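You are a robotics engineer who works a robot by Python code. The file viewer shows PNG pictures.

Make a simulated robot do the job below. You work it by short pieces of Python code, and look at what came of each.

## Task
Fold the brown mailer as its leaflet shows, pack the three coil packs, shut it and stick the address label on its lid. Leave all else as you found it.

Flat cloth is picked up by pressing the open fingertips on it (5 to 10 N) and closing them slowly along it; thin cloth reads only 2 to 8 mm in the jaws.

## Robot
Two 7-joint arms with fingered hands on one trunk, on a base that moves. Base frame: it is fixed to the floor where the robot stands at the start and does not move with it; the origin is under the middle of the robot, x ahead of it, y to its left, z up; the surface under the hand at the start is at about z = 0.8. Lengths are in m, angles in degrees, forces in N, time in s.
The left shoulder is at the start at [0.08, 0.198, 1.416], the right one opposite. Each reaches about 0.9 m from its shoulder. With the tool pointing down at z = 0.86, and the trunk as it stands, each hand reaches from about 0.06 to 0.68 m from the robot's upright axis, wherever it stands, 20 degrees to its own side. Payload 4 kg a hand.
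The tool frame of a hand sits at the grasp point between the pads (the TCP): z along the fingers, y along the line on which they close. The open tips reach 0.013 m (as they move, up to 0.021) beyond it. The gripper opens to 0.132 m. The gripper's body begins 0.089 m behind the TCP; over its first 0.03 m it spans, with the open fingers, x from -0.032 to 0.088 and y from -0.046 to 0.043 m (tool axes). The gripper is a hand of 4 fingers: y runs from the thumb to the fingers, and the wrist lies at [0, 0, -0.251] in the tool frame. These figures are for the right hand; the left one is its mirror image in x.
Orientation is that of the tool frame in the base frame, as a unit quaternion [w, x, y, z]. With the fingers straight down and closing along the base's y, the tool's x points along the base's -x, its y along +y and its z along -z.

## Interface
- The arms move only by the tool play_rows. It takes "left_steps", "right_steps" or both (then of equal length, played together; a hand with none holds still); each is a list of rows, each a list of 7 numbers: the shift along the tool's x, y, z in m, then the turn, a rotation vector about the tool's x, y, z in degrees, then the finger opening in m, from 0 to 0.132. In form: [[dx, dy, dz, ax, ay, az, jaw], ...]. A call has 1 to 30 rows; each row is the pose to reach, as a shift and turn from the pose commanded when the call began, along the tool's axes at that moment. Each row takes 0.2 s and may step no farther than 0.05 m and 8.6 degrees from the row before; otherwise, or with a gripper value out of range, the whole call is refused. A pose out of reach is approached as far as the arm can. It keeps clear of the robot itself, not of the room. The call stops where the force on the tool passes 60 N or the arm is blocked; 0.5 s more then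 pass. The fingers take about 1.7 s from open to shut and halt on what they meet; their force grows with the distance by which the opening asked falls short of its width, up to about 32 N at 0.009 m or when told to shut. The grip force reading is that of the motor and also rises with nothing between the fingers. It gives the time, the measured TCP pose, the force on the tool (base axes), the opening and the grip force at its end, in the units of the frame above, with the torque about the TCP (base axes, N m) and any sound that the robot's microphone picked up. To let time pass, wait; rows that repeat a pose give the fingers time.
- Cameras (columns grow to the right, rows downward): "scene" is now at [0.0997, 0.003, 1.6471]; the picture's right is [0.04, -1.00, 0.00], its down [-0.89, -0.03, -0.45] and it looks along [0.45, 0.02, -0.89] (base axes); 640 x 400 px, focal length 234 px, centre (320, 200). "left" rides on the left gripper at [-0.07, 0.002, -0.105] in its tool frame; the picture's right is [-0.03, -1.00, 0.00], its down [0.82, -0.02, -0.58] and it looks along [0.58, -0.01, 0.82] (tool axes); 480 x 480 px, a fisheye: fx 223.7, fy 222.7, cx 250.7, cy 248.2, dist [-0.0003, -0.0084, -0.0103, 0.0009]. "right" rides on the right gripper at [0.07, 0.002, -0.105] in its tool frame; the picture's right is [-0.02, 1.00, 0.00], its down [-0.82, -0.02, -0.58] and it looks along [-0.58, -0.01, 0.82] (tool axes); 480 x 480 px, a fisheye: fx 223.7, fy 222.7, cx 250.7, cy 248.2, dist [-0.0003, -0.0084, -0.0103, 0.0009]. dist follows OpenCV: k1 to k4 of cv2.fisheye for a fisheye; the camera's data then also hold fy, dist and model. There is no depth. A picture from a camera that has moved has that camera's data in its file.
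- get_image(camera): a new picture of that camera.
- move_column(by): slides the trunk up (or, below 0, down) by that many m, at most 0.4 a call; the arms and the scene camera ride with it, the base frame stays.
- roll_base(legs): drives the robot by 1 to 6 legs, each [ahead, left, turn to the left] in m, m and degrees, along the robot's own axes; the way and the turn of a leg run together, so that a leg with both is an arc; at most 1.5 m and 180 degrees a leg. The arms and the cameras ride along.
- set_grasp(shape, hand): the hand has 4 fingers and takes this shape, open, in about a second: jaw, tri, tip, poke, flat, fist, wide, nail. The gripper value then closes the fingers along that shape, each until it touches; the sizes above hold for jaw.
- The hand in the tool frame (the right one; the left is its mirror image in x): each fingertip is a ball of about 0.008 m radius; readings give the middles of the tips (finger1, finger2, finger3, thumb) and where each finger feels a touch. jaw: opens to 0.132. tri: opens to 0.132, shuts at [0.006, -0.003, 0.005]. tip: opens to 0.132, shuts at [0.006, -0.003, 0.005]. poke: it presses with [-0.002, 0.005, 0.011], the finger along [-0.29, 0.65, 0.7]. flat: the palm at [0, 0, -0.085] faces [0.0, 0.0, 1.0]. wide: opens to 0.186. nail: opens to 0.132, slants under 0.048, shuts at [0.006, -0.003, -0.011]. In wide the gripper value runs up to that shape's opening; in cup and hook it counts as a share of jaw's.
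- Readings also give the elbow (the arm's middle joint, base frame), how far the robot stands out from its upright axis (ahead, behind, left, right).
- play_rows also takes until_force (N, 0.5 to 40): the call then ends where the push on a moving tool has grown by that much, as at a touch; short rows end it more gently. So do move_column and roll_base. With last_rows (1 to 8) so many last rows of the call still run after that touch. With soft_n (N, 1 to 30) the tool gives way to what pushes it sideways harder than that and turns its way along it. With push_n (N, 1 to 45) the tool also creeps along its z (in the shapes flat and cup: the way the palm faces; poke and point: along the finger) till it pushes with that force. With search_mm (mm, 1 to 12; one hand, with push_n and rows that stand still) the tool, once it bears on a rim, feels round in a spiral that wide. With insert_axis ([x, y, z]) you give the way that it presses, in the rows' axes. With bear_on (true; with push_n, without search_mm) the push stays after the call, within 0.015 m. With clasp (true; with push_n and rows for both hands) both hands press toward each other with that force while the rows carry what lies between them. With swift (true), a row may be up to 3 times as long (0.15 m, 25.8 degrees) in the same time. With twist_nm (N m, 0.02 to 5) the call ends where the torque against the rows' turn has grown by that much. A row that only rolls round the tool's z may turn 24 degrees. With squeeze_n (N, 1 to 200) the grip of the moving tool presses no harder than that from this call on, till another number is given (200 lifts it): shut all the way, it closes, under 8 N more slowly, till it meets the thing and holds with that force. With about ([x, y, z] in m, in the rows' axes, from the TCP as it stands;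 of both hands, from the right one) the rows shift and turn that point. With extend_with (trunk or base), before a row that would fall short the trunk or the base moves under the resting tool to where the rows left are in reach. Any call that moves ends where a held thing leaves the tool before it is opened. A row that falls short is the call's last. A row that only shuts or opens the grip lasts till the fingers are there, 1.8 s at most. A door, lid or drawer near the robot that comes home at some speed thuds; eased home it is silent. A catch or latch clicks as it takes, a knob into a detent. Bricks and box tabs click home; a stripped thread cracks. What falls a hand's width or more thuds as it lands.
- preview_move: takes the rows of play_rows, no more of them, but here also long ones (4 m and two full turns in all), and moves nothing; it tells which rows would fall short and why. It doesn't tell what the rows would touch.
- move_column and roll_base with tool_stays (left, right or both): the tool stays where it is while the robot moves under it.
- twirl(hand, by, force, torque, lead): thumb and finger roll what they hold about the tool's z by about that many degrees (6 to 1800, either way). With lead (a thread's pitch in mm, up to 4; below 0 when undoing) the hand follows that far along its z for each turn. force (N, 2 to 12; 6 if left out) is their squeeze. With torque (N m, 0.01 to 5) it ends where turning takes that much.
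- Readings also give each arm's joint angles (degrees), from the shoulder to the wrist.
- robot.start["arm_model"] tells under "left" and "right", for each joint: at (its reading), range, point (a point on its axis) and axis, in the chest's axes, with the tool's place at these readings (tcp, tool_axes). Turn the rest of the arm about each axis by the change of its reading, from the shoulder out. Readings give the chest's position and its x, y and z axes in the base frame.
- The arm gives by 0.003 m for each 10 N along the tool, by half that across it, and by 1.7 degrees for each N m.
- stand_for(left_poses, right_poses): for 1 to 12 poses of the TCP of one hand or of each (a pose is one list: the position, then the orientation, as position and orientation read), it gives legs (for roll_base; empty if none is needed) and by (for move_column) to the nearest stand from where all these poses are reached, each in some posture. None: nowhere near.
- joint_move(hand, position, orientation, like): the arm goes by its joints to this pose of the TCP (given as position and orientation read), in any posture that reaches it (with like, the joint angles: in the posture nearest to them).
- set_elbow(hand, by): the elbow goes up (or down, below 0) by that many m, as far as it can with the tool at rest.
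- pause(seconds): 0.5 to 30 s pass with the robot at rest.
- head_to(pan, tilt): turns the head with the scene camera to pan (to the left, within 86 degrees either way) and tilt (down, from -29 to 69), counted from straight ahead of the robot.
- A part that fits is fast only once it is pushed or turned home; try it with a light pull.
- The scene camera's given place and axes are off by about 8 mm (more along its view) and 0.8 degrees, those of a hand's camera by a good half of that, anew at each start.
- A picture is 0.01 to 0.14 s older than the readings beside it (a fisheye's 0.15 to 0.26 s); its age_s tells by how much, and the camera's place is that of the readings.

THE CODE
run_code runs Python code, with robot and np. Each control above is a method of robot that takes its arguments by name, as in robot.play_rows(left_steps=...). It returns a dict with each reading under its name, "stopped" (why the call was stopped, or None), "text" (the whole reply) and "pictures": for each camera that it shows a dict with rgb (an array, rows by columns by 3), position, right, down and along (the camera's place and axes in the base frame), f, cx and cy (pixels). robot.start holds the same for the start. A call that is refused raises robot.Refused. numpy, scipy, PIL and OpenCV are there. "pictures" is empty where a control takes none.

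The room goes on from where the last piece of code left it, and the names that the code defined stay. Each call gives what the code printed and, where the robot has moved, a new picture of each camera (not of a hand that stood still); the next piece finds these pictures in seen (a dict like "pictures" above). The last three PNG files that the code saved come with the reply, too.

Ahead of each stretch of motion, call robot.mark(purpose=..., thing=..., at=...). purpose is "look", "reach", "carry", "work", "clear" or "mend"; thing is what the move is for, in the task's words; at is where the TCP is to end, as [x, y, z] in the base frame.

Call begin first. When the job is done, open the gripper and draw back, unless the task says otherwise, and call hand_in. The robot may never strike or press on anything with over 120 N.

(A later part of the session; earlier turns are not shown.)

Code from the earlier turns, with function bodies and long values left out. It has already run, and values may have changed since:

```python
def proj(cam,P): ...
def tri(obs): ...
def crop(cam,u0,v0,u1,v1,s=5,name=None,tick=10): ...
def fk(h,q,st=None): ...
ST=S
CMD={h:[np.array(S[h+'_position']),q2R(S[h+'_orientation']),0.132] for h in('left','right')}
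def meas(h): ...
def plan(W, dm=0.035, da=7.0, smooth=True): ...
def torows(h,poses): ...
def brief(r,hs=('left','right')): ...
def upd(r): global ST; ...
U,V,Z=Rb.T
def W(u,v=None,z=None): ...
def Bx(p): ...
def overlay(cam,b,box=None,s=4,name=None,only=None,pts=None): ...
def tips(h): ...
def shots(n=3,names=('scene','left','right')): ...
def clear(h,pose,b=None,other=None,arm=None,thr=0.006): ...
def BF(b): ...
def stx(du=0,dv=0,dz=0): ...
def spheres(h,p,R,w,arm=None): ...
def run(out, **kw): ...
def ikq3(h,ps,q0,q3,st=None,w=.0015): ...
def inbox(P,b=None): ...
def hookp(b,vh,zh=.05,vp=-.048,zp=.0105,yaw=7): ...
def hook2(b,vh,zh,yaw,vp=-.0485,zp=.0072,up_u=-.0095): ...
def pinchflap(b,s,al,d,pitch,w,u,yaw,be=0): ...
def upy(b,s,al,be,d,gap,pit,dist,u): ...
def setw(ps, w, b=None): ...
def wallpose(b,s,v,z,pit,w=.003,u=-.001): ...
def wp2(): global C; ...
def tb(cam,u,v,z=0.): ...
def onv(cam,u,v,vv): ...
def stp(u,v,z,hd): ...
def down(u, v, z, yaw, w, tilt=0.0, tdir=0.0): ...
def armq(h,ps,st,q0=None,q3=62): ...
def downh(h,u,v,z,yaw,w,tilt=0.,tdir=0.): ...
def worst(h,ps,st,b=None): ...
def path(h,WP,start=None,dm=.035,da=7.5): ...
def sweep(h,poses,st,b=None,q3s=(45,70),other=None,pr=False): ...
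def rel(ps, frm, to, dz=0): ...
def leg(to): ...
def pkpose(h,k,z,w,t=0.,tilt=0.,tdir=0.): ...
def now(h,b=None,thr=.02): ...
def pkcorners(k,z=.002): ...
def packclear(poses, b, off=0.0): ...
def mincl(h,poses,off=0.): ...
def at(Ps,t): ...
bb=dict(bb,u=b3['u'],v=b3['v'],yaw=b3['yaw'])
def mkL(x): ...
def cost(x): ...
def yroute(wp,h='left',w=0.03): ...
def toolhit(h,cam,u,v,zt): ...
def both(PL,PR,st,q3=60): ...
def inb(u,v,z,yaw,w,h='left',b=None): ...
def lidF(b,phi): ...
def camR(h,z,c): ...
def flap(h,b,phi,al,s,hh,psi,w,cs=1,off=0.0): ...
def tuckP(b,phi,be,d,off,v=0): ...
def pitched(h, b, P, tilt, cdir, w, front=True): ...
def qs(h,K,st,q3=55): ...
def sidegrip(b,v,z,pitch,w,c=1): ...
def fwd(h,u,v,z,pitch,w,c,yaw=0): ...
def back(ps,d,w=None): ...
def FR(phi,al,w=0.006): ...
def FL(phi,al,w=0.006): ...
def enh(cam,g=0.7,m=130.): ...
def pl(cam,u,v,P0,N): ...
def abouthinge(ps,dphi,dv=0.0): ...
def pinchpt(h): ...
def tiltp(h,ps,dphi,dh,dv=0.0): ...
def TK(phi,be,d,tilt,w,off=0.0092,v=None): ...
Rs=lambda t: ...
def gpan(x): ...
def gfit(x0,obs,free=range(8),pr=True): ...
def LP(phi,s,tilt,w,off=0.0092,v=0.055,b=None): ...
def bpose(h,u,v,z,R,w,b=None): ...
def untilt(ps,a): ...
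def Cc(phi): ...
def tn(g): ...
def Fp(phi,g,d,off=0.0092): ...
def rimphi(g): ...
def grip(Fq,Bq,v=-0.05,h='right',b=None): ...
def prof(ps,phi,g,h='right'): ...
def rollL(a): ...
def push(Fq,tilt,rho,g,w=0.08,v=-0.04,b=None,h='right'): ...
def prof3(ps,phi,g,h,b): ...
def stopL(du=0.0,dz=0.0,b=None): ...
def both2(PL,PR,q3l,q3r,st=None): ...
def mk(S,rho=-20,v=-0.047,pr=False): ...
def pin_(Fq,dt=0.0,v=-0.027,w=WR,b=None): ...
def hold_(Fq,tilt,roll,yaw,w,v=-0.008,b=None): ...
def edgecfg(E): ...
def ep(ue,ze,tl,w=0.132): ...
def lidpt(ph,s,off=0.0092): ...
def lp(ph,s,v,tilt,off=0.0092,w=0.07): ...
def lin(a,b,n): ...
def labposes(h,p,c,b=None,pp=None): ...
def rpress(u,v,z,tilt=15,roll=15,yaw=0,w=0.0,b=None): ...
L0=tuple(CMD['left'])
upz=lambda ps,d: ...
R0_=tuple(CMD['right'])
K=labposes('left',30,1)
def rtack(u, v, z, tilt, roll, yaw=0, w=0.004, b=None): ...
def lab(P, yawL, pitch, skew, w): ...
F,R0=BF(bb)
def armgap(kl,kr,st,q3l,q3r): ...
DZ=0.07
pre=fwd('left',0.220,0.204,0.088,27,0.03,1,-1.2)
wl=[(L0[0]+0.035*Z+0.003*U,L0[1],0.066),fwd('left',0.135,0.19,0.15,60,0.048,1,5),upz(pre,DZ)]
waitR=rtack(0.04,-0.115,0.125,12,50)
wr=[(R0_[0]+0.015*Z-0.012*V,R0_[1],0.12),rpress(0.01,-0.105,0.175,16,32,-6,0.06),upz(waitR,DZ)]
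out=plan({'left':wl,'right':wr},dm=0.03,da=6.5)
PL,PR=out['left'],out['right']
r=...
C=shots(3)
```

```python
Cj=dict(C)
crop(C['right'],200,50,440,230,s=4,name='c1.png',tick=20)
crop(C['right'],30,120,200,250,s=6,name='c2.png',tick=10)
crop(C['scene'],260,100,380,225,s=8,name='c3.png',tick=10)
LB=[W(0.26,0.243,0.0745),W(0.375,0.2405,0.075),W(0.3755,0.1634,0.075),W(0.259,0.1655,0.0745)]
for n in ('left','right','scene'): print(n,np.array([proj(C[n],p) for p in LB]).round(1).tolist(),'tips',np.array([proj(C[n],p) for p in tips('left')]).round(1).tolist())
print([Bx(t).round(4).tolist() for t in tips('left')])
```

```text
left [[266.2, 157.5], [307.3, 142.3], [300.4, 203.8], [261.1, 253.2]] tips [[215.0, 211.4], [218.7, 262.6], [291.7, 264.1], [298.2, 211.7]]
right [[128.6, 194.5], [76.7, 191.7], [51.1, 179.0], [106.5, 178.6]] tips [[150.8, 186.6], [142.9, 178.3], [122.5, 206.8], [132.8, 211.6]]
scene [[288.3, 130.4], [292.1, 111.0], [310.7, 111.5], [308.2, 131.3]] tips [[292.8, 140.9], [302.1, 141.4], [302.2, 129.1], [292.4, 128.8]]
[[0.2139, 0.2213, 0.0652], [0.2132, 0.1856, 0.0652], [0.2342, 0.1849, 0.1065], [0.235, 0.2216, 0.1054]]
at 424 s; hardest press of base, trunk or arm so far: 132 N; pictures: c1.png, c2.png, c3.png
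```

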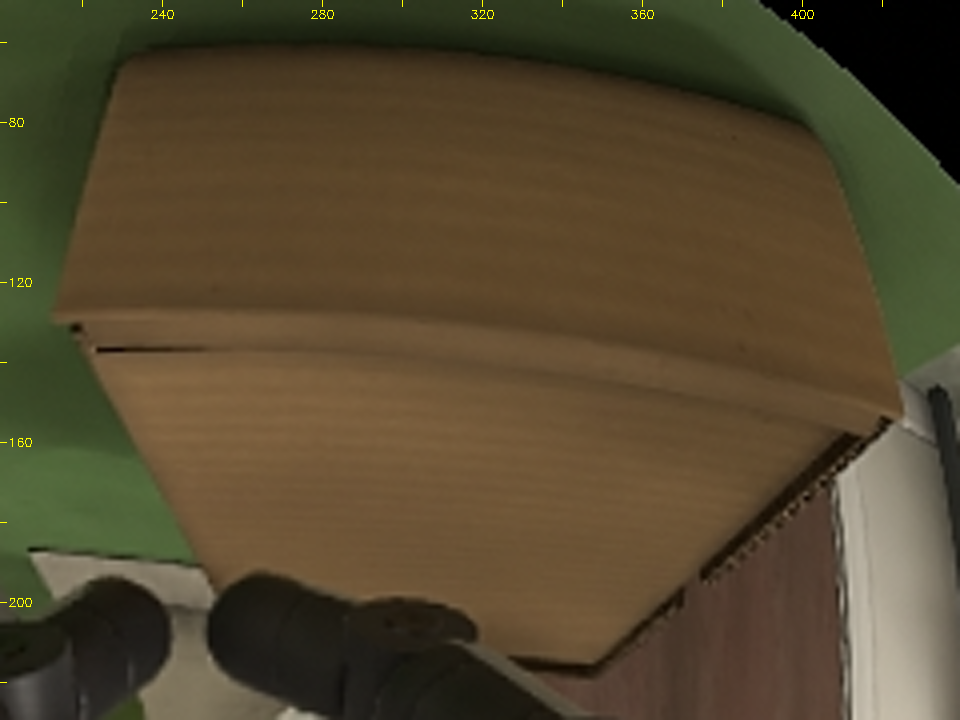

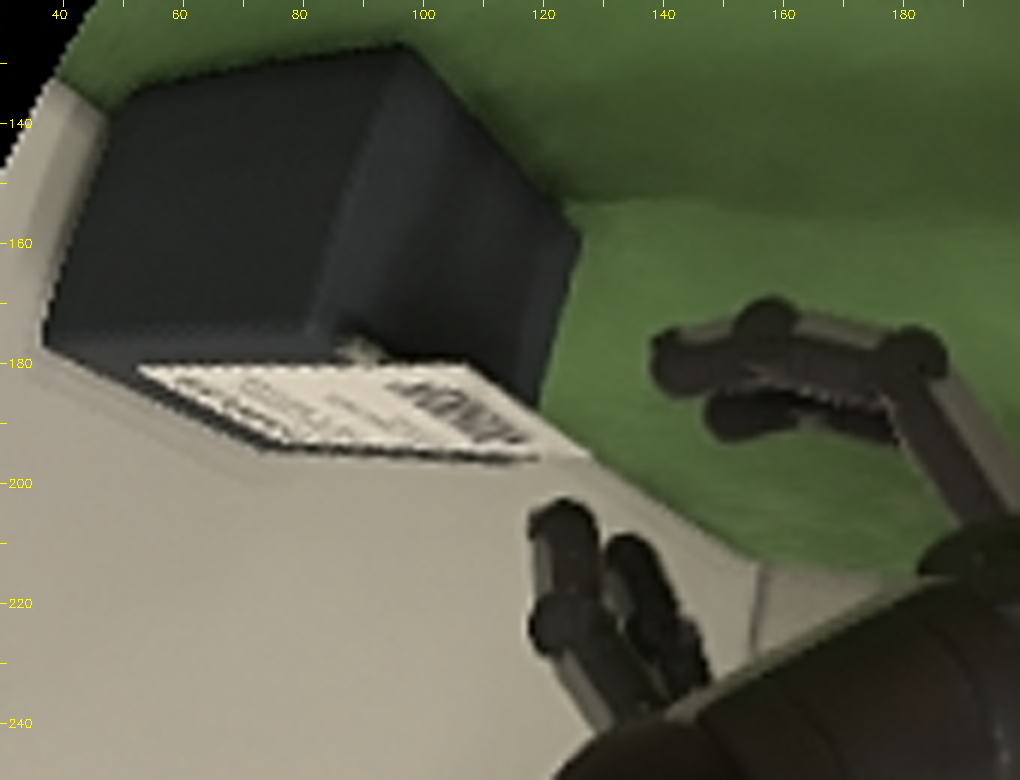

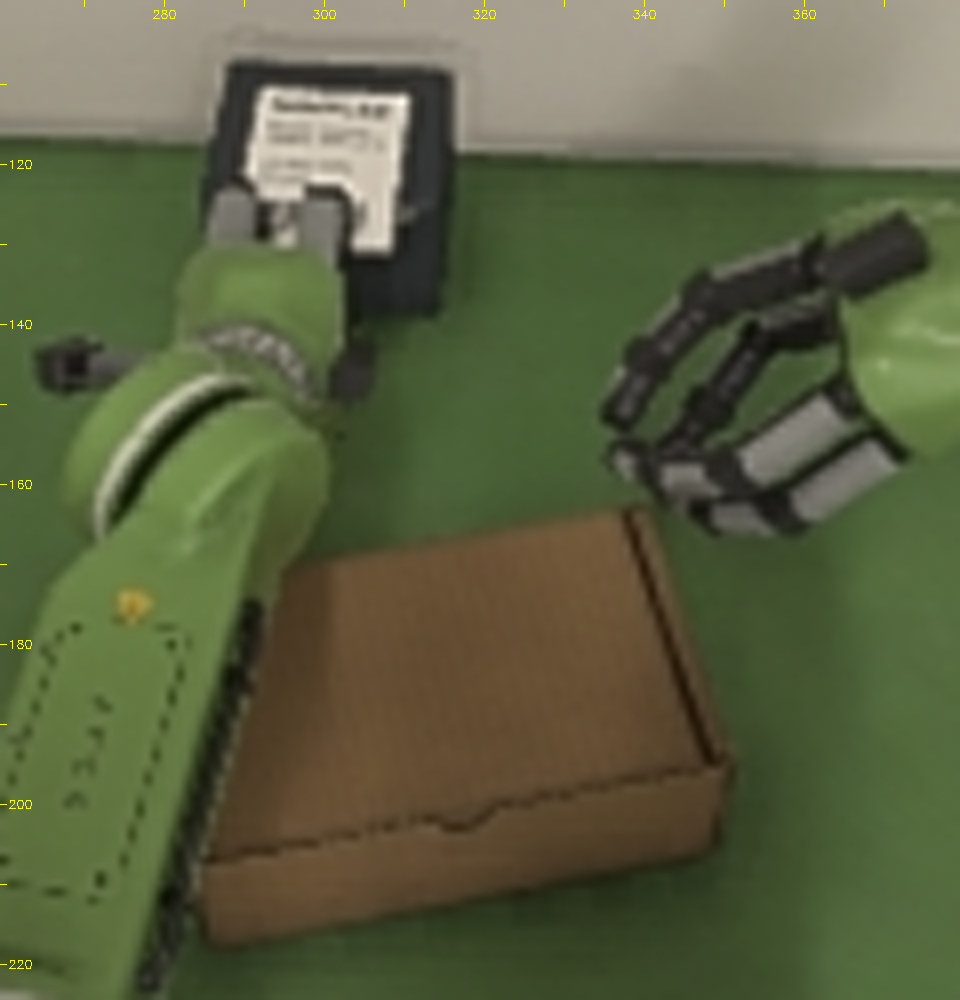

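```python
PP=20
g0=lab(W(0.247,0.2035,0.077),-1.2,22,0,0.027); g1=lab(W(0.2745,0.2035,0.0745),-1.2,PP,0,0.02)
PL=path('left',[g0,g1],dm=0.013,da=3)
sweep('left',PL,ST,bb,(14,28)); print(len(PL),clear('left',g1,bb,thr=0.03))
robot.mark(purpose='reach',thing="address label's free end",at=[float(x) for x in g1[0]])
r=run({'left':PL+[g1,(g1[0],g1[1],0.0),(g1[0],g1[1],0.0)]},squeeze_n=12)
print([Bx(t).round(4).tolist() for t in tips('left')])
C=shots(2)
crop(C['right'],30,120,200,250,s=6,name='c2.png',tick=10)
crop(C['left'],160,80,380,340,s=4,name='c1.png',tick=20)
```

```text
q3 14: q1 -9..-9 q2>=18 q6>=-37 q7 -155..-151 e0.0 leaf 118@0 {}
q3 28: q1 -9..-9 q2>=12 q6>=-34 q7 -154..-147 e0.0 leaf 118@0 {}
4 []
t 426.5 stopped: None
  left p [0.6212 0.2307 0.8772] err [ 0.8 -0.3  1. ] 0.6 F [2.6, 0.1, 2.2] T [0.04, -0.08, -0.05] w 0.0041 g 12.1 q [  -9.   29.    5.   56.  -16.  -23. -151.]
  * left_mean force [0.62, -0.09, 0.77]
  * left_touch [[-0.018, -0.0009, 0.0017], [0.0177, -0.0008, 0.0017], [0.0187, -0.0018, 0.004], [-0.0179, -0.003, 0.0049]]
  * right_mean force [0.18, 0.03, 0.14]
  * left joints allow a turn about the tool's z of [20.0, -320.0]
  * hardest press of base, trunk or arm so far 132 N
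  * stops so far 4
[[0.2736, 0.2211, 0.0723], [0.2707, 0.1853, 0.0716], [0.2747, 0.1855, 0.0831], [0.2767, 0.2205, 0.0835]]
at 427 s; hardest press of base, trunk or arm so far: 132 N; pictures: scene, left, c2.png, c1.png
```

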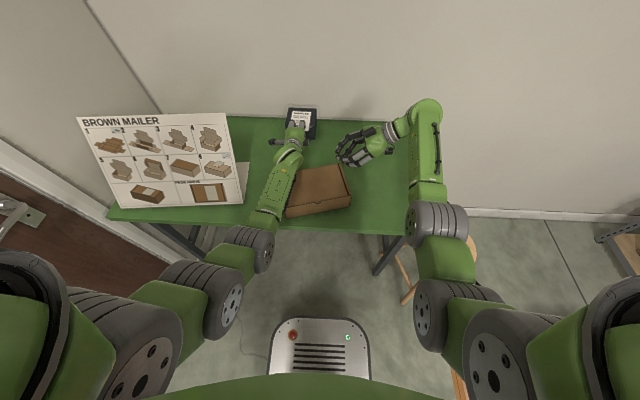

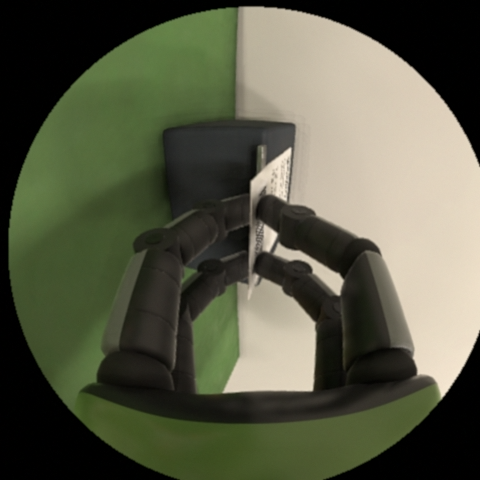

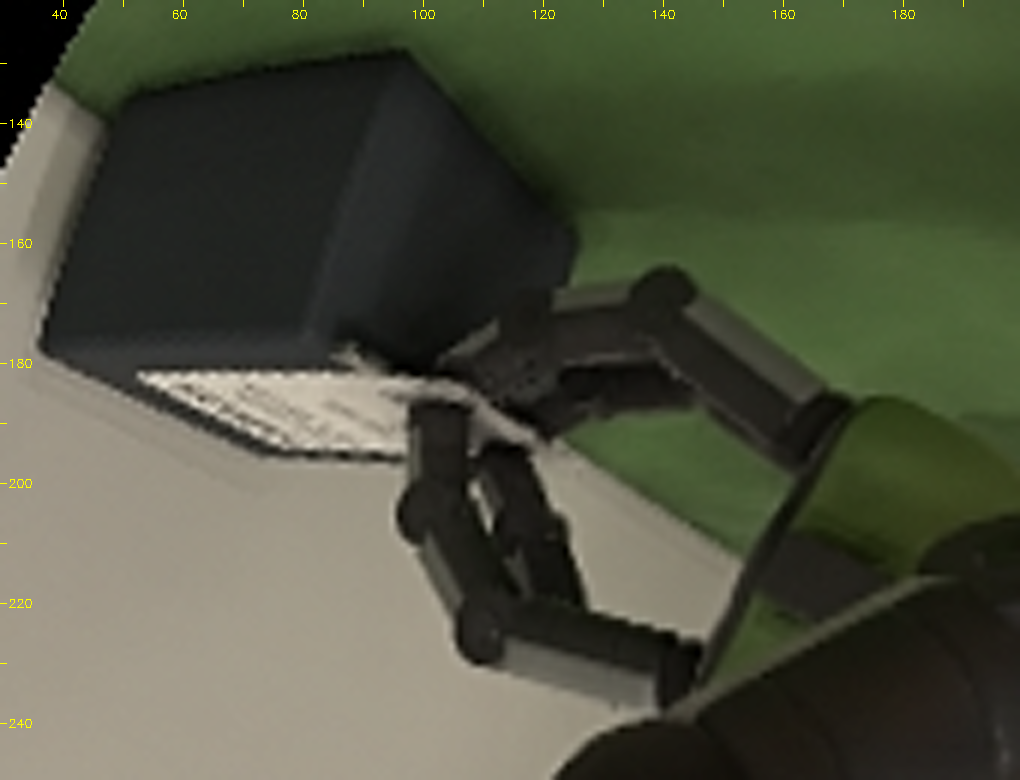

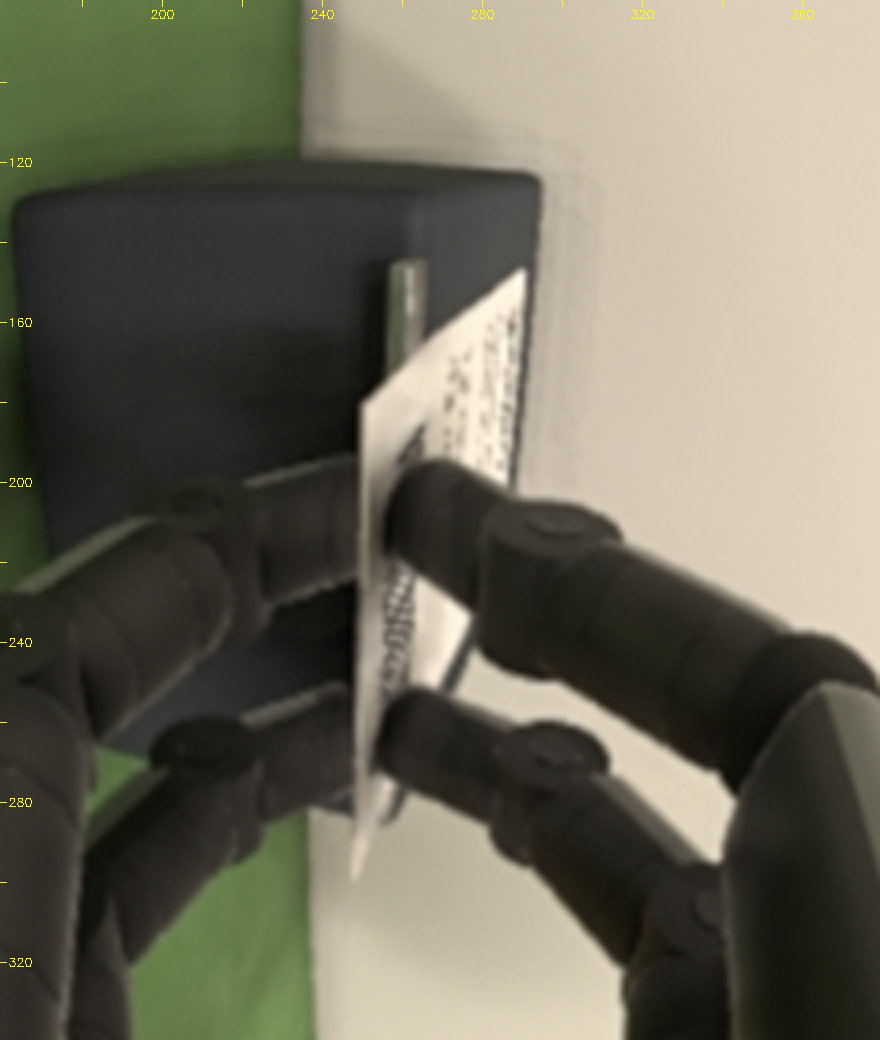

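```python
G=(g1[0],g1[1],0.0)
wl=[(G[0]+0.002*U+0.018*Z,G[1],0.0),(G[0]+0.009*U+0.04*Z,G[1],0.0),(G[0]+0.018*U+0.062*Z,G[1],0.0)]
PL=path('left',wl,dm=0.007)
sweep('left',PL,ST,bb,(5,20))
robot.mark(purpose='work',thing="peel the address label off its dispenser",at=[float(x) for x in PL[-1][0]])
r=run({'left':PL+[PL[-1]]*2},until_force=7)
print(r.get('sound'))
C=shots(2)
crop(C['right'],30,120,200,280,s=6,name='c2.png',tick=10)
crop(C['left'],120,80,380,340,s=4,name='c1.png',tick=20)
```

```text
q3 5: q1 -9..-8 q2>=28 q6>=-34 q7 -156..-153 e0.0 leaf 120@0 {}
q3 20: q1 -9..-8 q2>=22 q6>=-31 q7 -156..-151 e0.0 leaf 120@0 {}
t 429.9 stopped: None
  left p [0.6379 0.2347 0.9396] err [-0.  -0.5  1.4] 0.4 F [-0.6, 0.4, 0.8] T [0.0, 0.01, 0.01] w 0.0034 g 12.7 q [  -9.   30.   10.   58.   -6.  -33. -156.]
  * left_mean force [-0.1, 0.05, 0.11]
  * left_touch [[-0.0178, -0.0012, 0.0035], [0.018, -0.0008, 0.0022], [0.0182, -0.0019, 0.0029], [-0.0181, -0.0011, 0.0054]]
  * right_mean force [-0.24, 0.04, 0.16]
  * left joints allow a turn about the tool's z of [10.0, -330.0]
  * hardest press of base, trunk or arm so far 132 N
  * stops so far 4
None
at 430 s; hardest press of base, trunk or arm so far: 132 N; pictures: scene, left, c2.png, c1.png
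```

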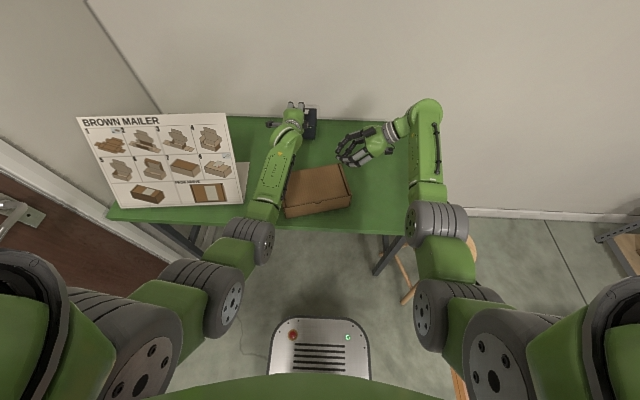

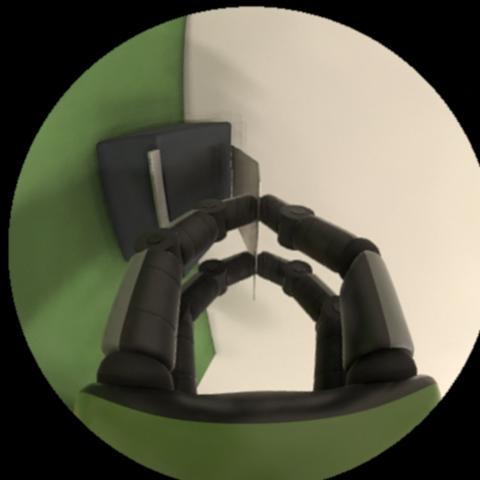

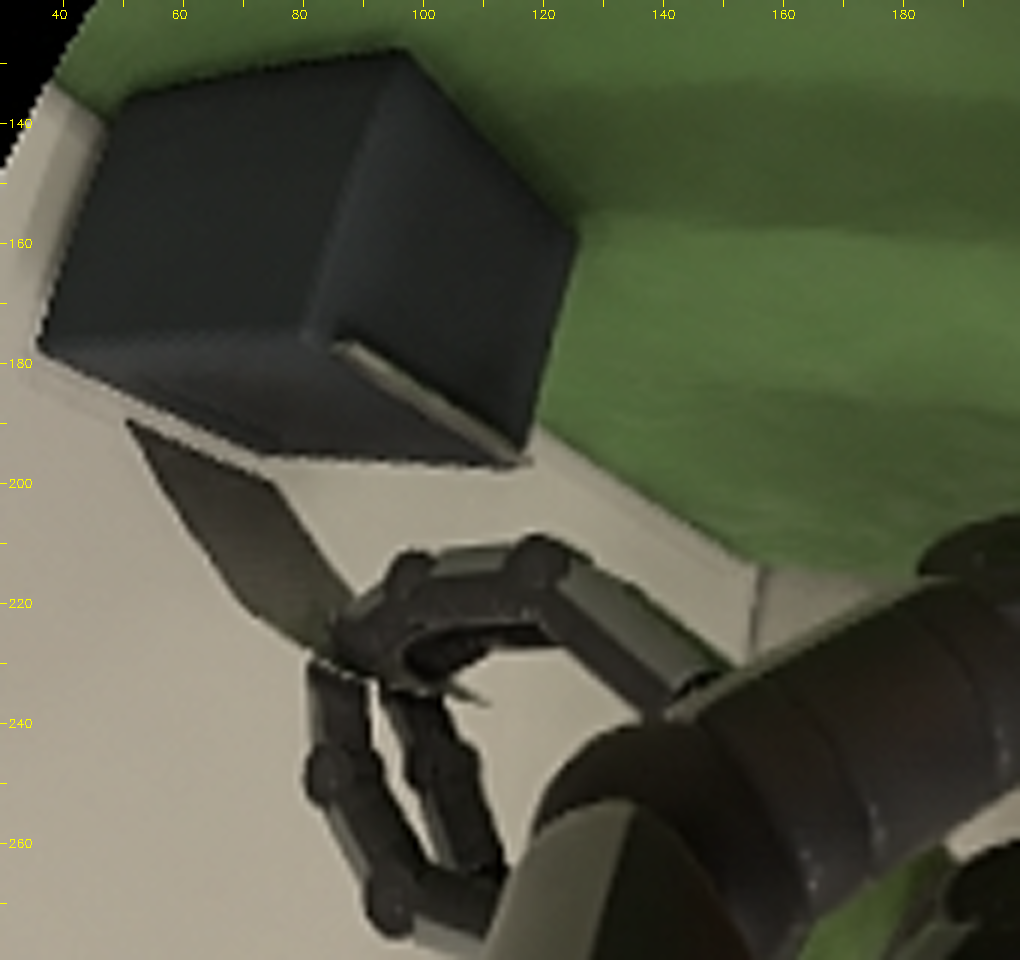

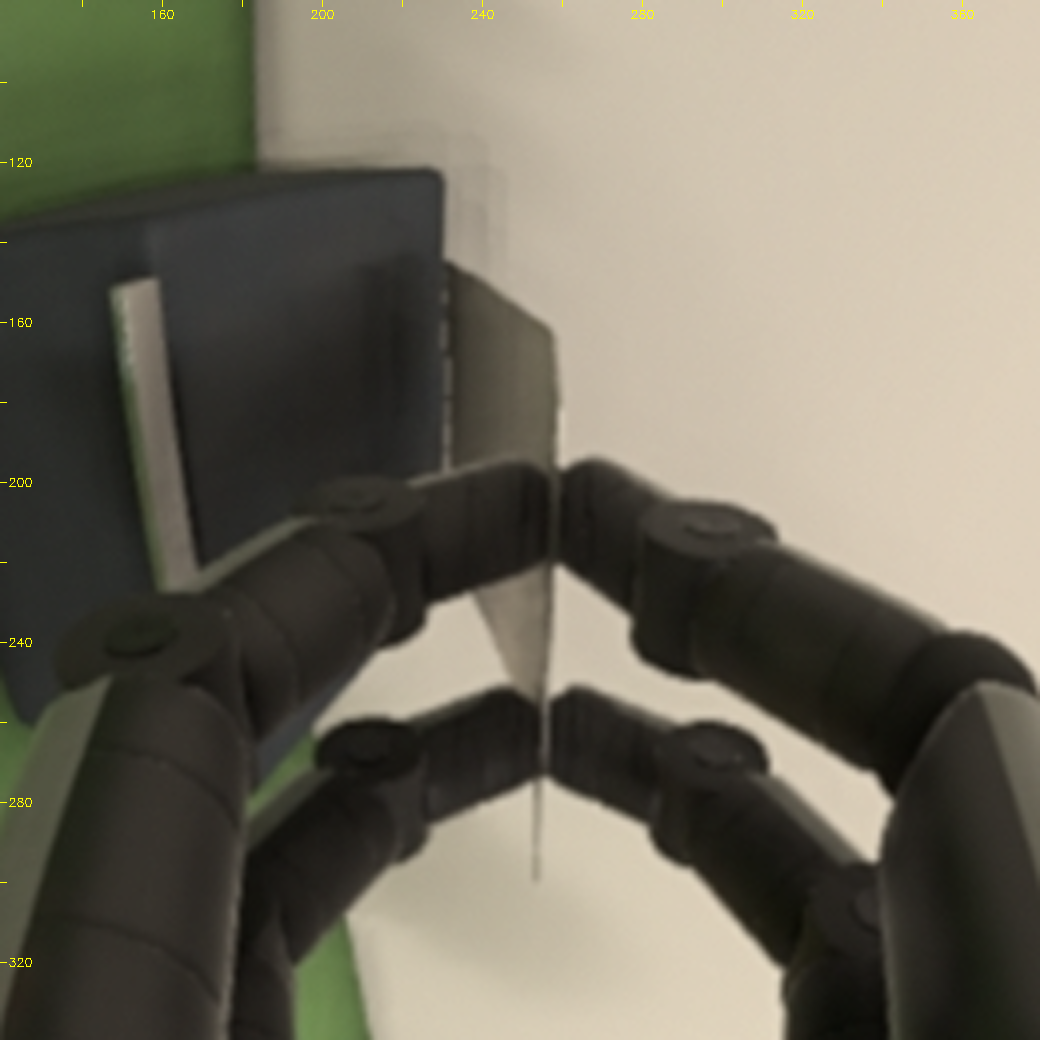

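```python
Ck=dict(C); cl,cr=C['left'],C['right']
p,R=meas('left')[:2]
T=lambda x:(R.T@(x-p)).round(4)
FLp,res=tri([(cl,231+2.6,144+3),(cr,75-1,200-1.4)]); print('FL',Bx(FLp).round(4),T(FLp),res)
# corners on the label's side planes
for nm_,cam_,uv,xo in [('FR',cr,(50.5-1,189.5-1.4),0.0385),('midR',cr,(70-1,220-1.4),0.0385),('NL',cr,(111-1,237-1.4),-0.039),('FL',cr,(75-1,200-1.4),-0.039),('FLl',cl,(231+2.6,144+3),-0.039),('midL',cl,(257.5+2.6,162+3),-0.039),('NR',cl,(253.5+2.6,300+3),0.0385),('NLl',cl,(259.5+2.6,180+3),-0.039)]:
    q=pl(cam_,*uv,p+R[:,0]*xo,R[:,0]); print(nm_,Bx(q).round(4),T(q))
print(R.round(3)); print(Bx(p))
```

```text
FL [0.3764 0.2389 0.0873] [-0.0374  0.0194  0.1006] [array([0.4, 0. ]), array([ 0.1, -0.1])]
FR [0.3727 0.163  0.0891] [0.0385 0.0187 0.0977]
midR [0.3108 0.1642 0.1317] [ 0.0385 -0.0004  0.0251]
NL [0.2806 0.2423 0.1434] [-0.039  -0.0011 -0.0087]
FL [0.378  0.2404 0.0873] [-0.039   0.0189  0.102 ]
FLl [0.3676 0.2406 0.0909] [-0.039   0.0191  0.091 ]
midL [0.3124 0.2417 0.1315] [-0.039  -0.0006  0.0254]
NR [0.278  0.1648 0.1431] [ 0.0385 -0.0001 -0.0096]
NLl [0.2803 0.2423 0.1424] [-0.039   0.     -0.0086]
[[ 0.216 -0.329  0.919]
 [-0.976 -0.076  0.203]
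 [ 0.003 -0.941 -0.337]]
[0.2877 0.2032 0.1396]
at 430 s; hardest press of base, trunk or arm so far: 132 N; pictures: none, as the robot has not moved
```

```python
overlay(C['scene'],bb,box=(270,150,365,225),s=10,name='c1.png',only=['front','lid','oR'])
F,R0=BF(bb); UF,VL,ZL,LM=0.0585,-0.020,0.0735,0.079
def lay(th,pitch,lift=0.0,w=0.0,du=0.0,dv=0.0,dyaw=0.0):
    t=np.radians(th); Hp=F(UF+du-LM*np.cos(t),VL+dv,ZL+lift+LM*np.sin(t))
    _,R,_=fwd('left',0,0,0,pitch,w,1,bb['yaw']+0.5+dyaw)
    return (Hp-R@np.array([0.0005,-0.0005,0.026]),R,w)
prepl=lay(34.5,20,0.013)
wl=[fwd('left',0.235,0.198,0.158,20,0,1,1),fwd('left',0.09,0.15,0.162,20,0,1,10),prepl]
PL=path('left',wl,dm=0.032)
sweep('left',PL,ST,bb,(10,30,50)); print(both2(PL,[tuple(CMD['right'])],15,43))
arc=[lay(34.5,20),lay(24,30),lay(12,41),lay(1,52)]
sweep('left',arc,ST,bb,(10,30,50))
for tilt,roll,u_,v_ in [(12,50,0.04,-0.04),(8,50,0.04,-0.04),(8,50,0.045,-0.045),(4,52,0.04,-0.04)]:
    k=rtack(u_,v_,0.082,tilt,roll); print((tilt,roll,u_,v_),[armgap(arc[-1],k,ST,a,b_) for a,b_ in ((10,40),(30,40),(30,60))],qs('right',[k],ST,43))
print(robot.preview_move(left_steps=torows('left',PL+arc))['text'][:200])
```

```text
q3 10: q1 -47..-9 q2>=-4 q6>=-88 q7 -153..-96 e0.0 leaf 109@1 {}
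q3 30: q1 -47..-9 q2>=-15 q6>=-86 q7 -152..-94 e0.0 leaf 109@1 {}
q3 50: q1 -47..-9 q2>=-25 q6>=-83 q7 -150..-91 e0.0 leaf 109@1 {}
('103cd 92cd 80ct 74ct 68pt 60pt 53mt 47dt 44tt 45tt 54td', 24)
q3 10: q1 -47..-36 q2>=-5 q6>=-120 q7 -99..-94 e0.0 leaf 246@3 {'lid/tip': (5, 3), 'tuck/dist': (7, 3)}
q3 30: q1 -47..-36 q2>=-15 q6>=-116 q7 -99..-92 e0.0 leaf 246@3 {'lid/tip': (5, 3), 'tuck/dist': (7, 3)}
q3 50: q1 -47..-36 q2>=-26 q6>=-110 q7 -99..-89 e0.0 leaf 246@3 {'lid/tip': (5, 3), 'tuck/dist': (7, 3)}
(12, 50, 0.04, -0.04) [(61, -2), (61, -2), (53, -2)] -2 17 42 35 87 -111 -146
(8, 50, 0.04, -0.04) [(51, 0), (51, 0), (47, 0)] -2 23 42 27 88 -114 -147
(8, 50, 0.045, -0.045) [(49, 7), (49, 7), (47, 7)] -2 25 42 23 87 -113 -149
(4, 52, 0.04, -0.04) [(42, 5), (42, 5), (43, 5)] -2 31 42 11 89 -113 -153
every row is in reach
left fingertips at the last pose, as now bent (base frame): [[0.352, 0.083, 0.889], [0.368, 0.051, 0.89], [0.376, 0.055, 0.897], [0.36, 0.087, 0.896]]
at 430 s; hardest press of base, trunk or arm so far: 132 N; pictures: scene, c1.png
```

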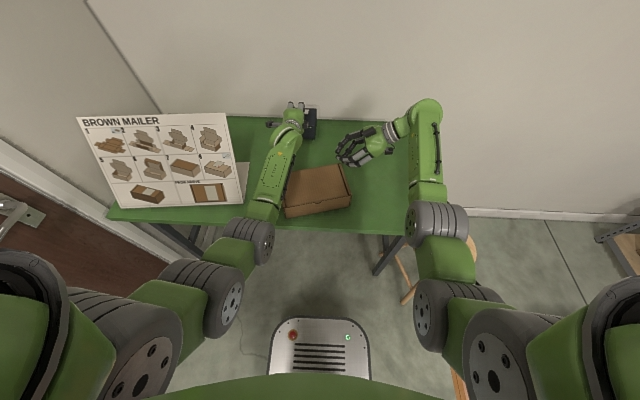

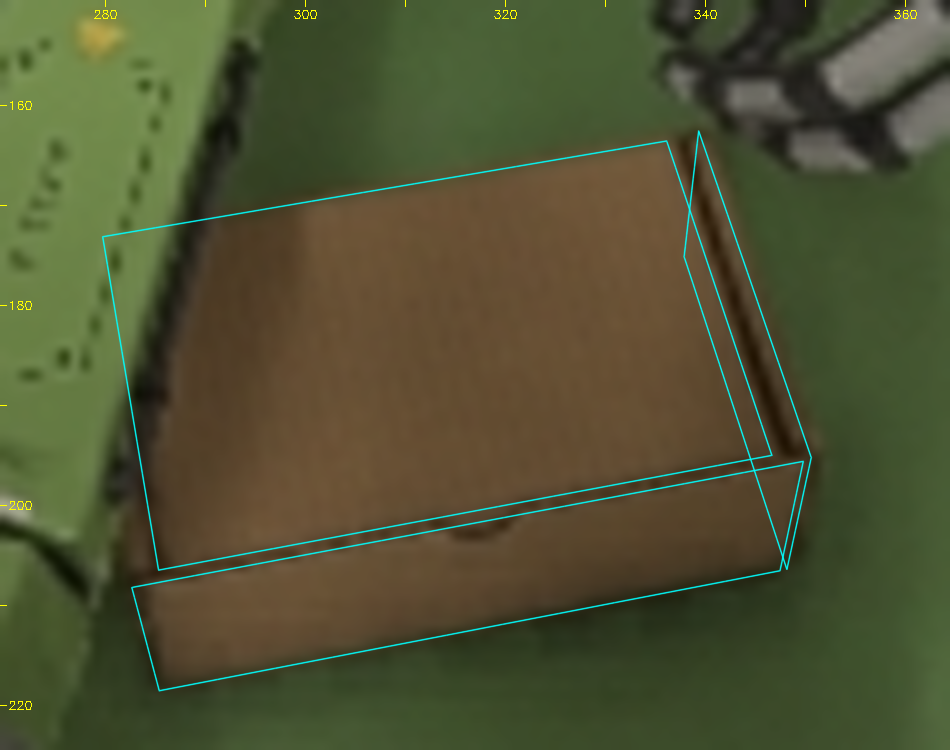

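```python
robot.mark(purpose='carry',thing="address label to the mailer's lid",at=[float(x) for x in prepl[0]])
r=run({'left':PL+[PL[-1]]})
now('left',bb)
C=shots(3)
def labtarget(z=0.0735): return np.array([F(UF,VL+0.03875,z),F(UF,VL-0.03875,z),F(UF-0.115,VL-0.03875,z),F(UF-0.115,VL+0.03875,z)])
overlay(C['scene'],bb,box=(270,140,365,225),s=10,name='c1.png',only=['front','lid','oR'],pts=labtarget())
overlay(C['right'],bb,box=(200,100,440,300),s=4,name='c2.png',only=['front','lid','oR'],pts=labtarget())
overlay(C['left'],bb,box=(60,40,360,340),s=3,name='c3.png',only=['front','lid','oR','oL'],pts=labtarget())
```

```text
t 432.6 stopped: None
  left p [0.3666 0.0688 0.9381] err [-0.4 -1.3 -1.6] 0.2 F [-0.5, -0.6, 0.3] T [0.0, 0.0, 0.03] w 0.003 g 12.0 q [-47. -12.  24.  99. -35. -88. -94.]
  * left_touch [[-0.0171, -0.0015, 0.0041], [0.0181, -0.0018, 0.0019], [0.0176, -0.0016, 0.0019], [-0.0177, -0.0011, 0.0044]]
  * left joints allow a turn about the tool's z of [80.0, -260.0]
  * hardest press of base, trunk or arm so far 132 N
  * stops so far 4
left leaf 0.253 [] chest [-0.549  0.088  0.469]
at 433 s; hardest press of base, trunk or arm so far: 132 N; pictures: scene, left, c1.png, c2.png, c3.png
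```

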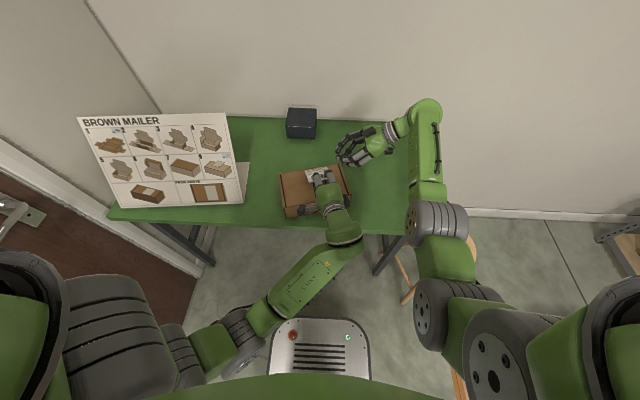

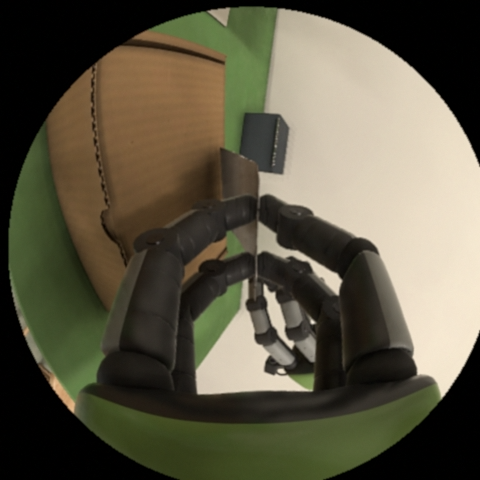

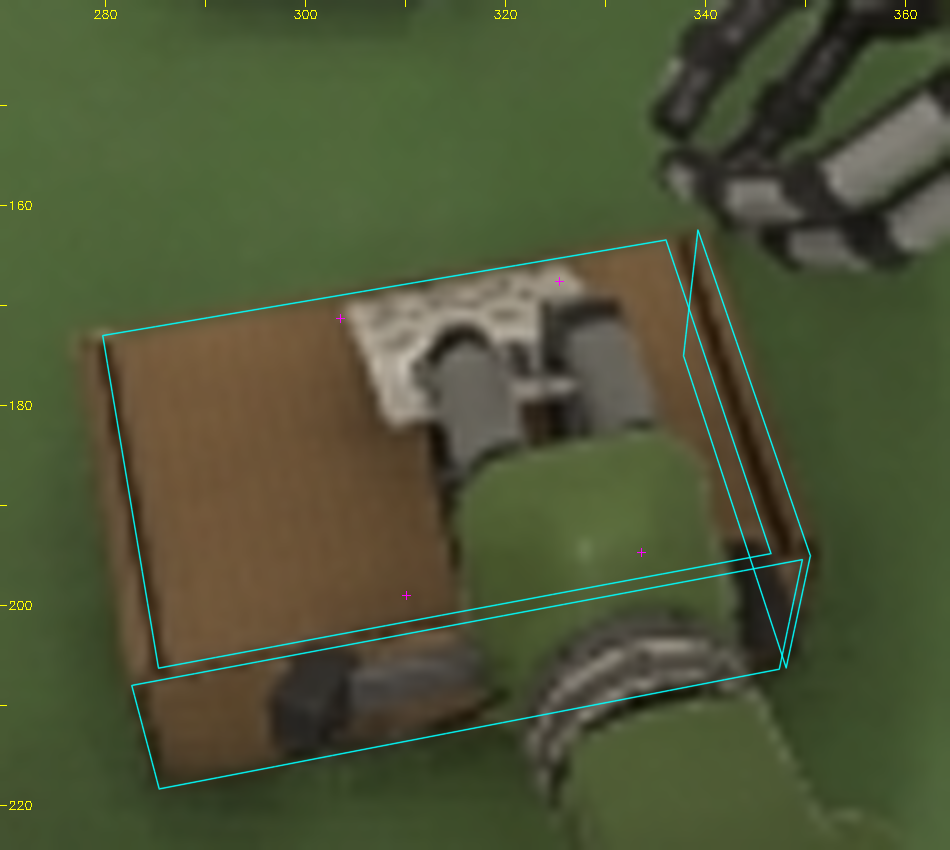

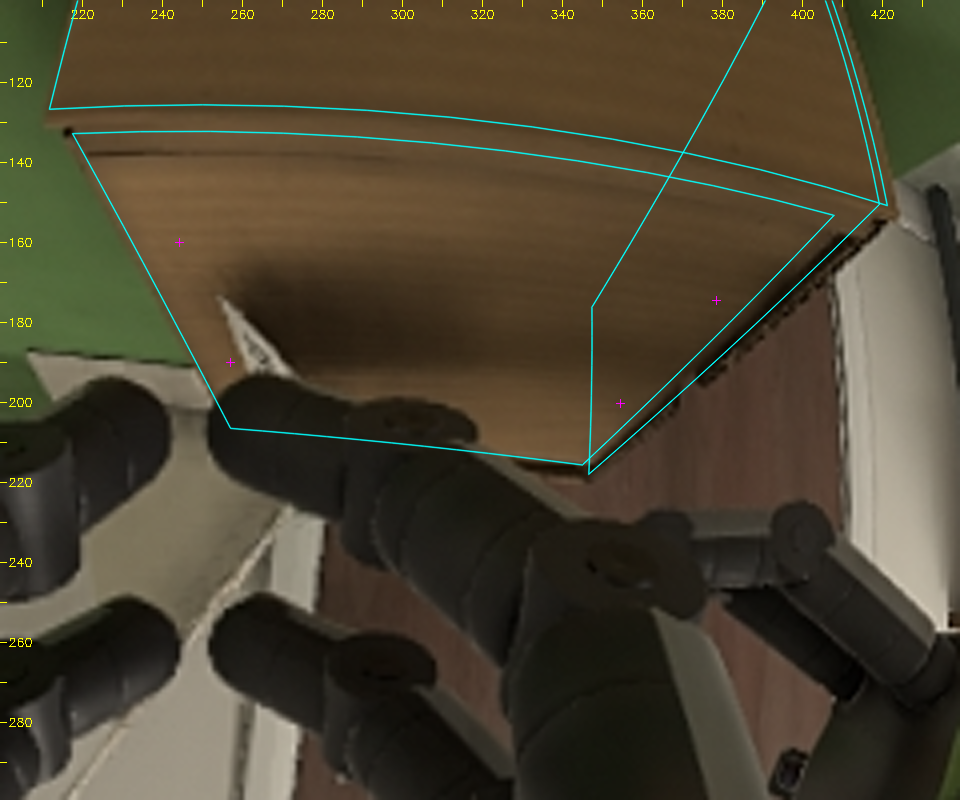

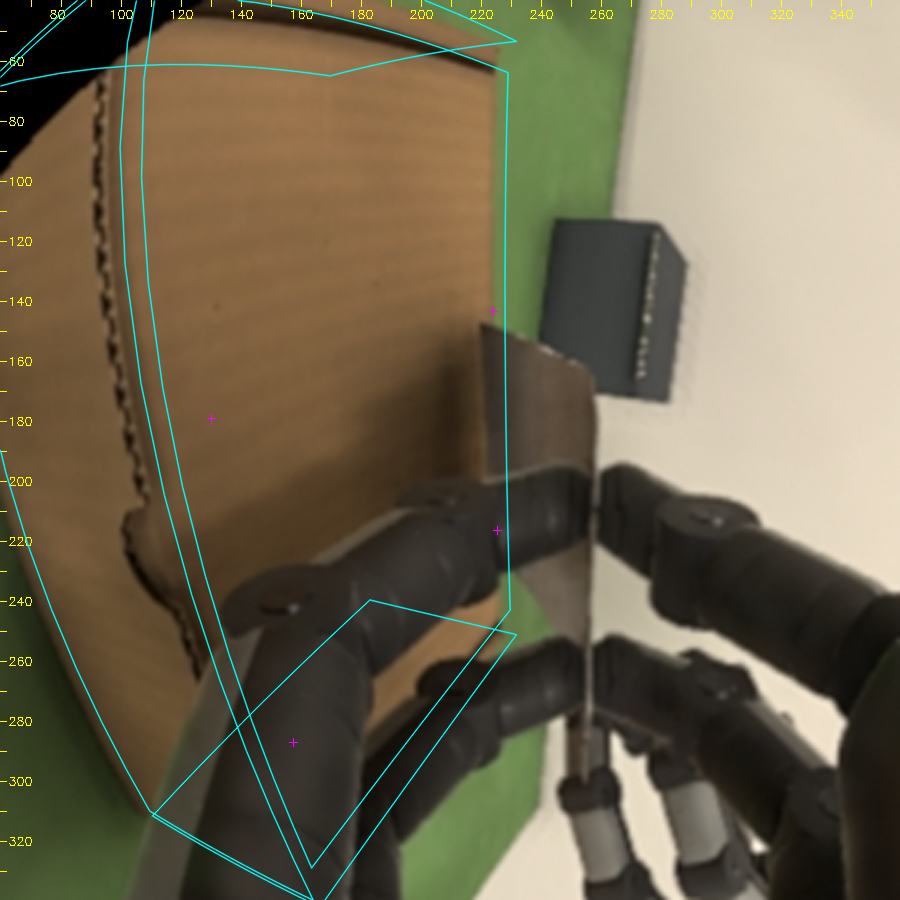

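```python
C=shots(3); cl,cr,cs=C['left'],C['right'],C['scene']
crop(cl,190,120,280,210,s=10,name='c1.png',tick=10)
crop(cr,200,115,330,215,s=8,name='c2.png',tick=10)
crop(cl,70,20,250,280,s=4,name='c3.png',tick=20)
print(Bx(np.array(cr['position'])).round(4),Bx(np.array(Cj['right']['position'])).round(4))
```

```text
[ 0.0842 -0.0822  0.1584] [ 0.0849 -0.0834  0.1574]
at 433 s; hardest press of base, trunk or arm so far: 132 N; pictures: c1.png, c2.png, c3.png
```

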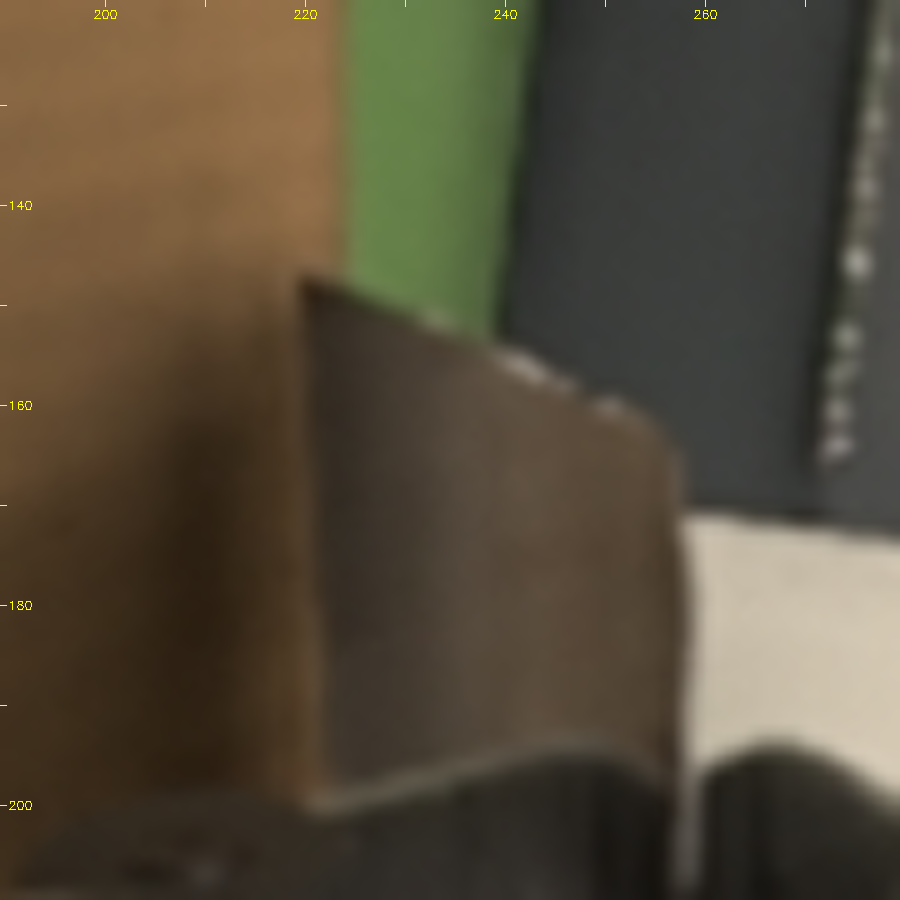

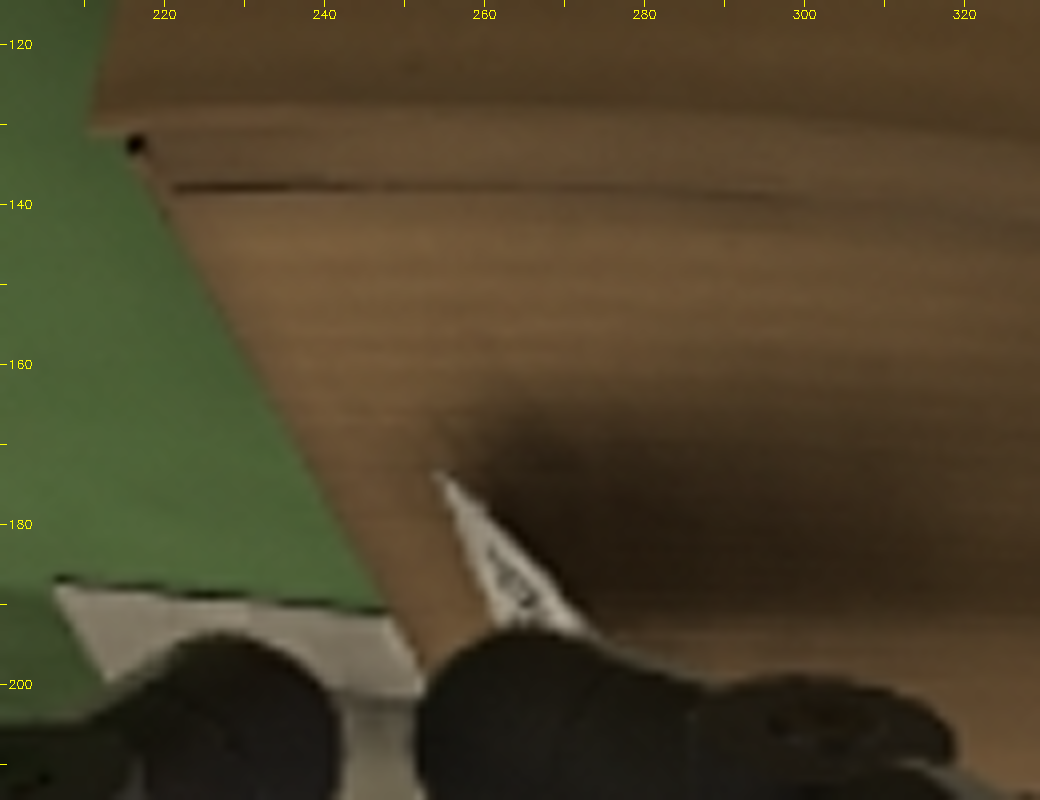

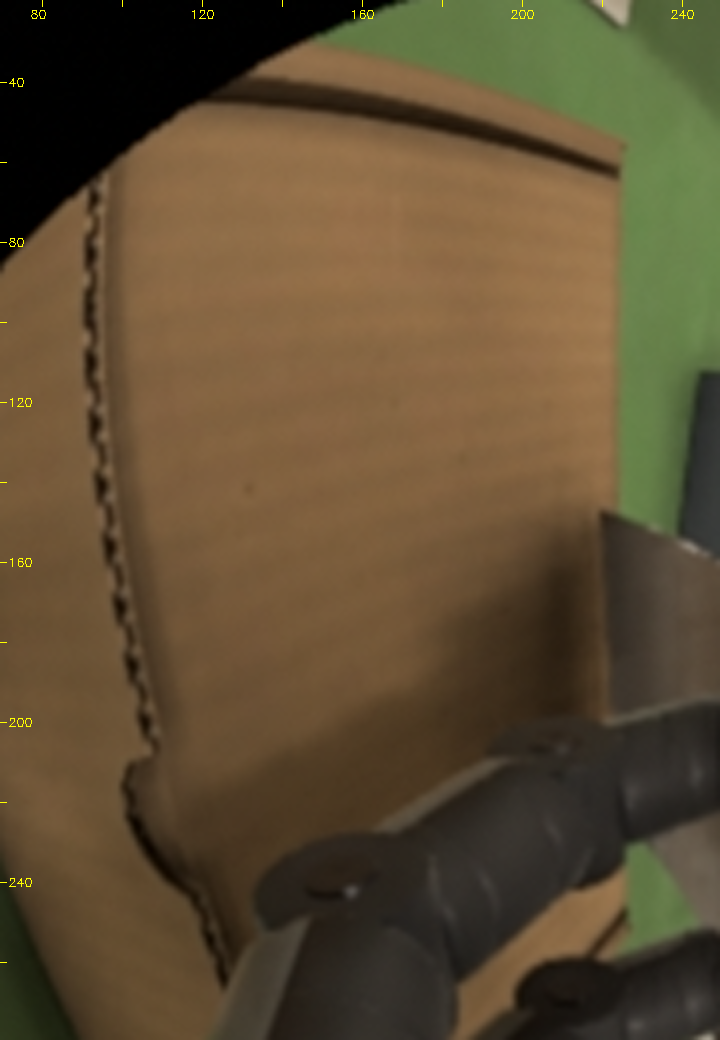

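```python
p,R=meas('left')[:2]; T=lambda x:(R.T@(x-p)).round(4)
q=pl(cr,253.5-0.3,173-2.5,p+R[:,0]*0.0385,R[:,0]); print('FR by right',inbox(q).round(4),T(q))
q=pl(cl,219+3.5,146.5+2,p-R[:,0]*0.0385,R[:,0]); print('FL by left',inbox(q).round(4),T(q))
print('hinge',inbox(p+R@np.array([0,0,0.026])).round(4))
# box features on the lid plane
for nm_,cam_,uv in [('oR back top',cr,(210.5,131-2.5)),('oR front top',cr,(424,153.5-2.5)),('hinge R',cr,(221,138-2.5)),('hinge mid',cr,(240,175-2.5)),('oL back top',cl,(226+3.5,55.5+2)),('hinge L',cl,(224+3.5,64+2)),('hinge mid',cl,(224+3.5,140+2)),('rim',cl,(93+3.5,100+2)),('notch L',cl,(107+3.5,208+2)),('notch R',cl,(119+3.5,246+2))]:
    print(nm_,inbox(pl(cam_,*uv,W(0,0,0.075),Z)).round(4))
for nm_,uv in [('FL',(304,169.7)),('FR',(326,165.8))]: print(nm_,inbox(pl(cs,*uv,W(0,0,0.079),Z)).round(4))
for nm_,uv in [('oL back',(276.8,173)),('oR back',(340,162.8)),('oR front',(351,195)),('oL front',(282,208))]: print(nm_,inbox(pl(cs,*uv,W(0,0,0.076),Z)).round(4))
```

```text
FR by right [ 0.0498 -0.0586  0.0829] [0.0385 0.0243 0.0957]
FL by left [0.0335 0.0183 0.0843] [-0.0385  0.0281  0.0802]
hinge [-0.0077 -0.0204  0.1293]
oR back top [ 0.0712 -0.1101  0.075 ]
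oR front top [-0.0715 -0.1129  0.075 ]
hinge R [ 0.0667 -0.1008  0.075 ]
hinge mid [ 0.0672 -0.035   0.075 ]
oL back top [0.0648 0.1053 0.075 ]
hinge L [0.0612 0.0953 0.075 ]
hinge mid [0.0631 0.0196 0.075 ]
rim [-0.0731  0.0623  0.075 ]
notch L [-0.0744  0.0091  0.075 ]
notch R [-0.0739 -0.0137  0.075 ]
FL [0.0608 0.0166 0.079 ]
FR [ 0.0615 -0.0612  0.079 ]
oL back [0.0689 0.1096 0.076 ]
oR back [ 0.0667 -0.1132  0.076 ]
oR front [-0.0712 -0.1127  0.076 ]
oL front [-0.0714  0.1108  0.076 ]
at 433 s; hardest press of base, trunk or arm so far: 132 N; pictures: none, as the robot has not moved
```

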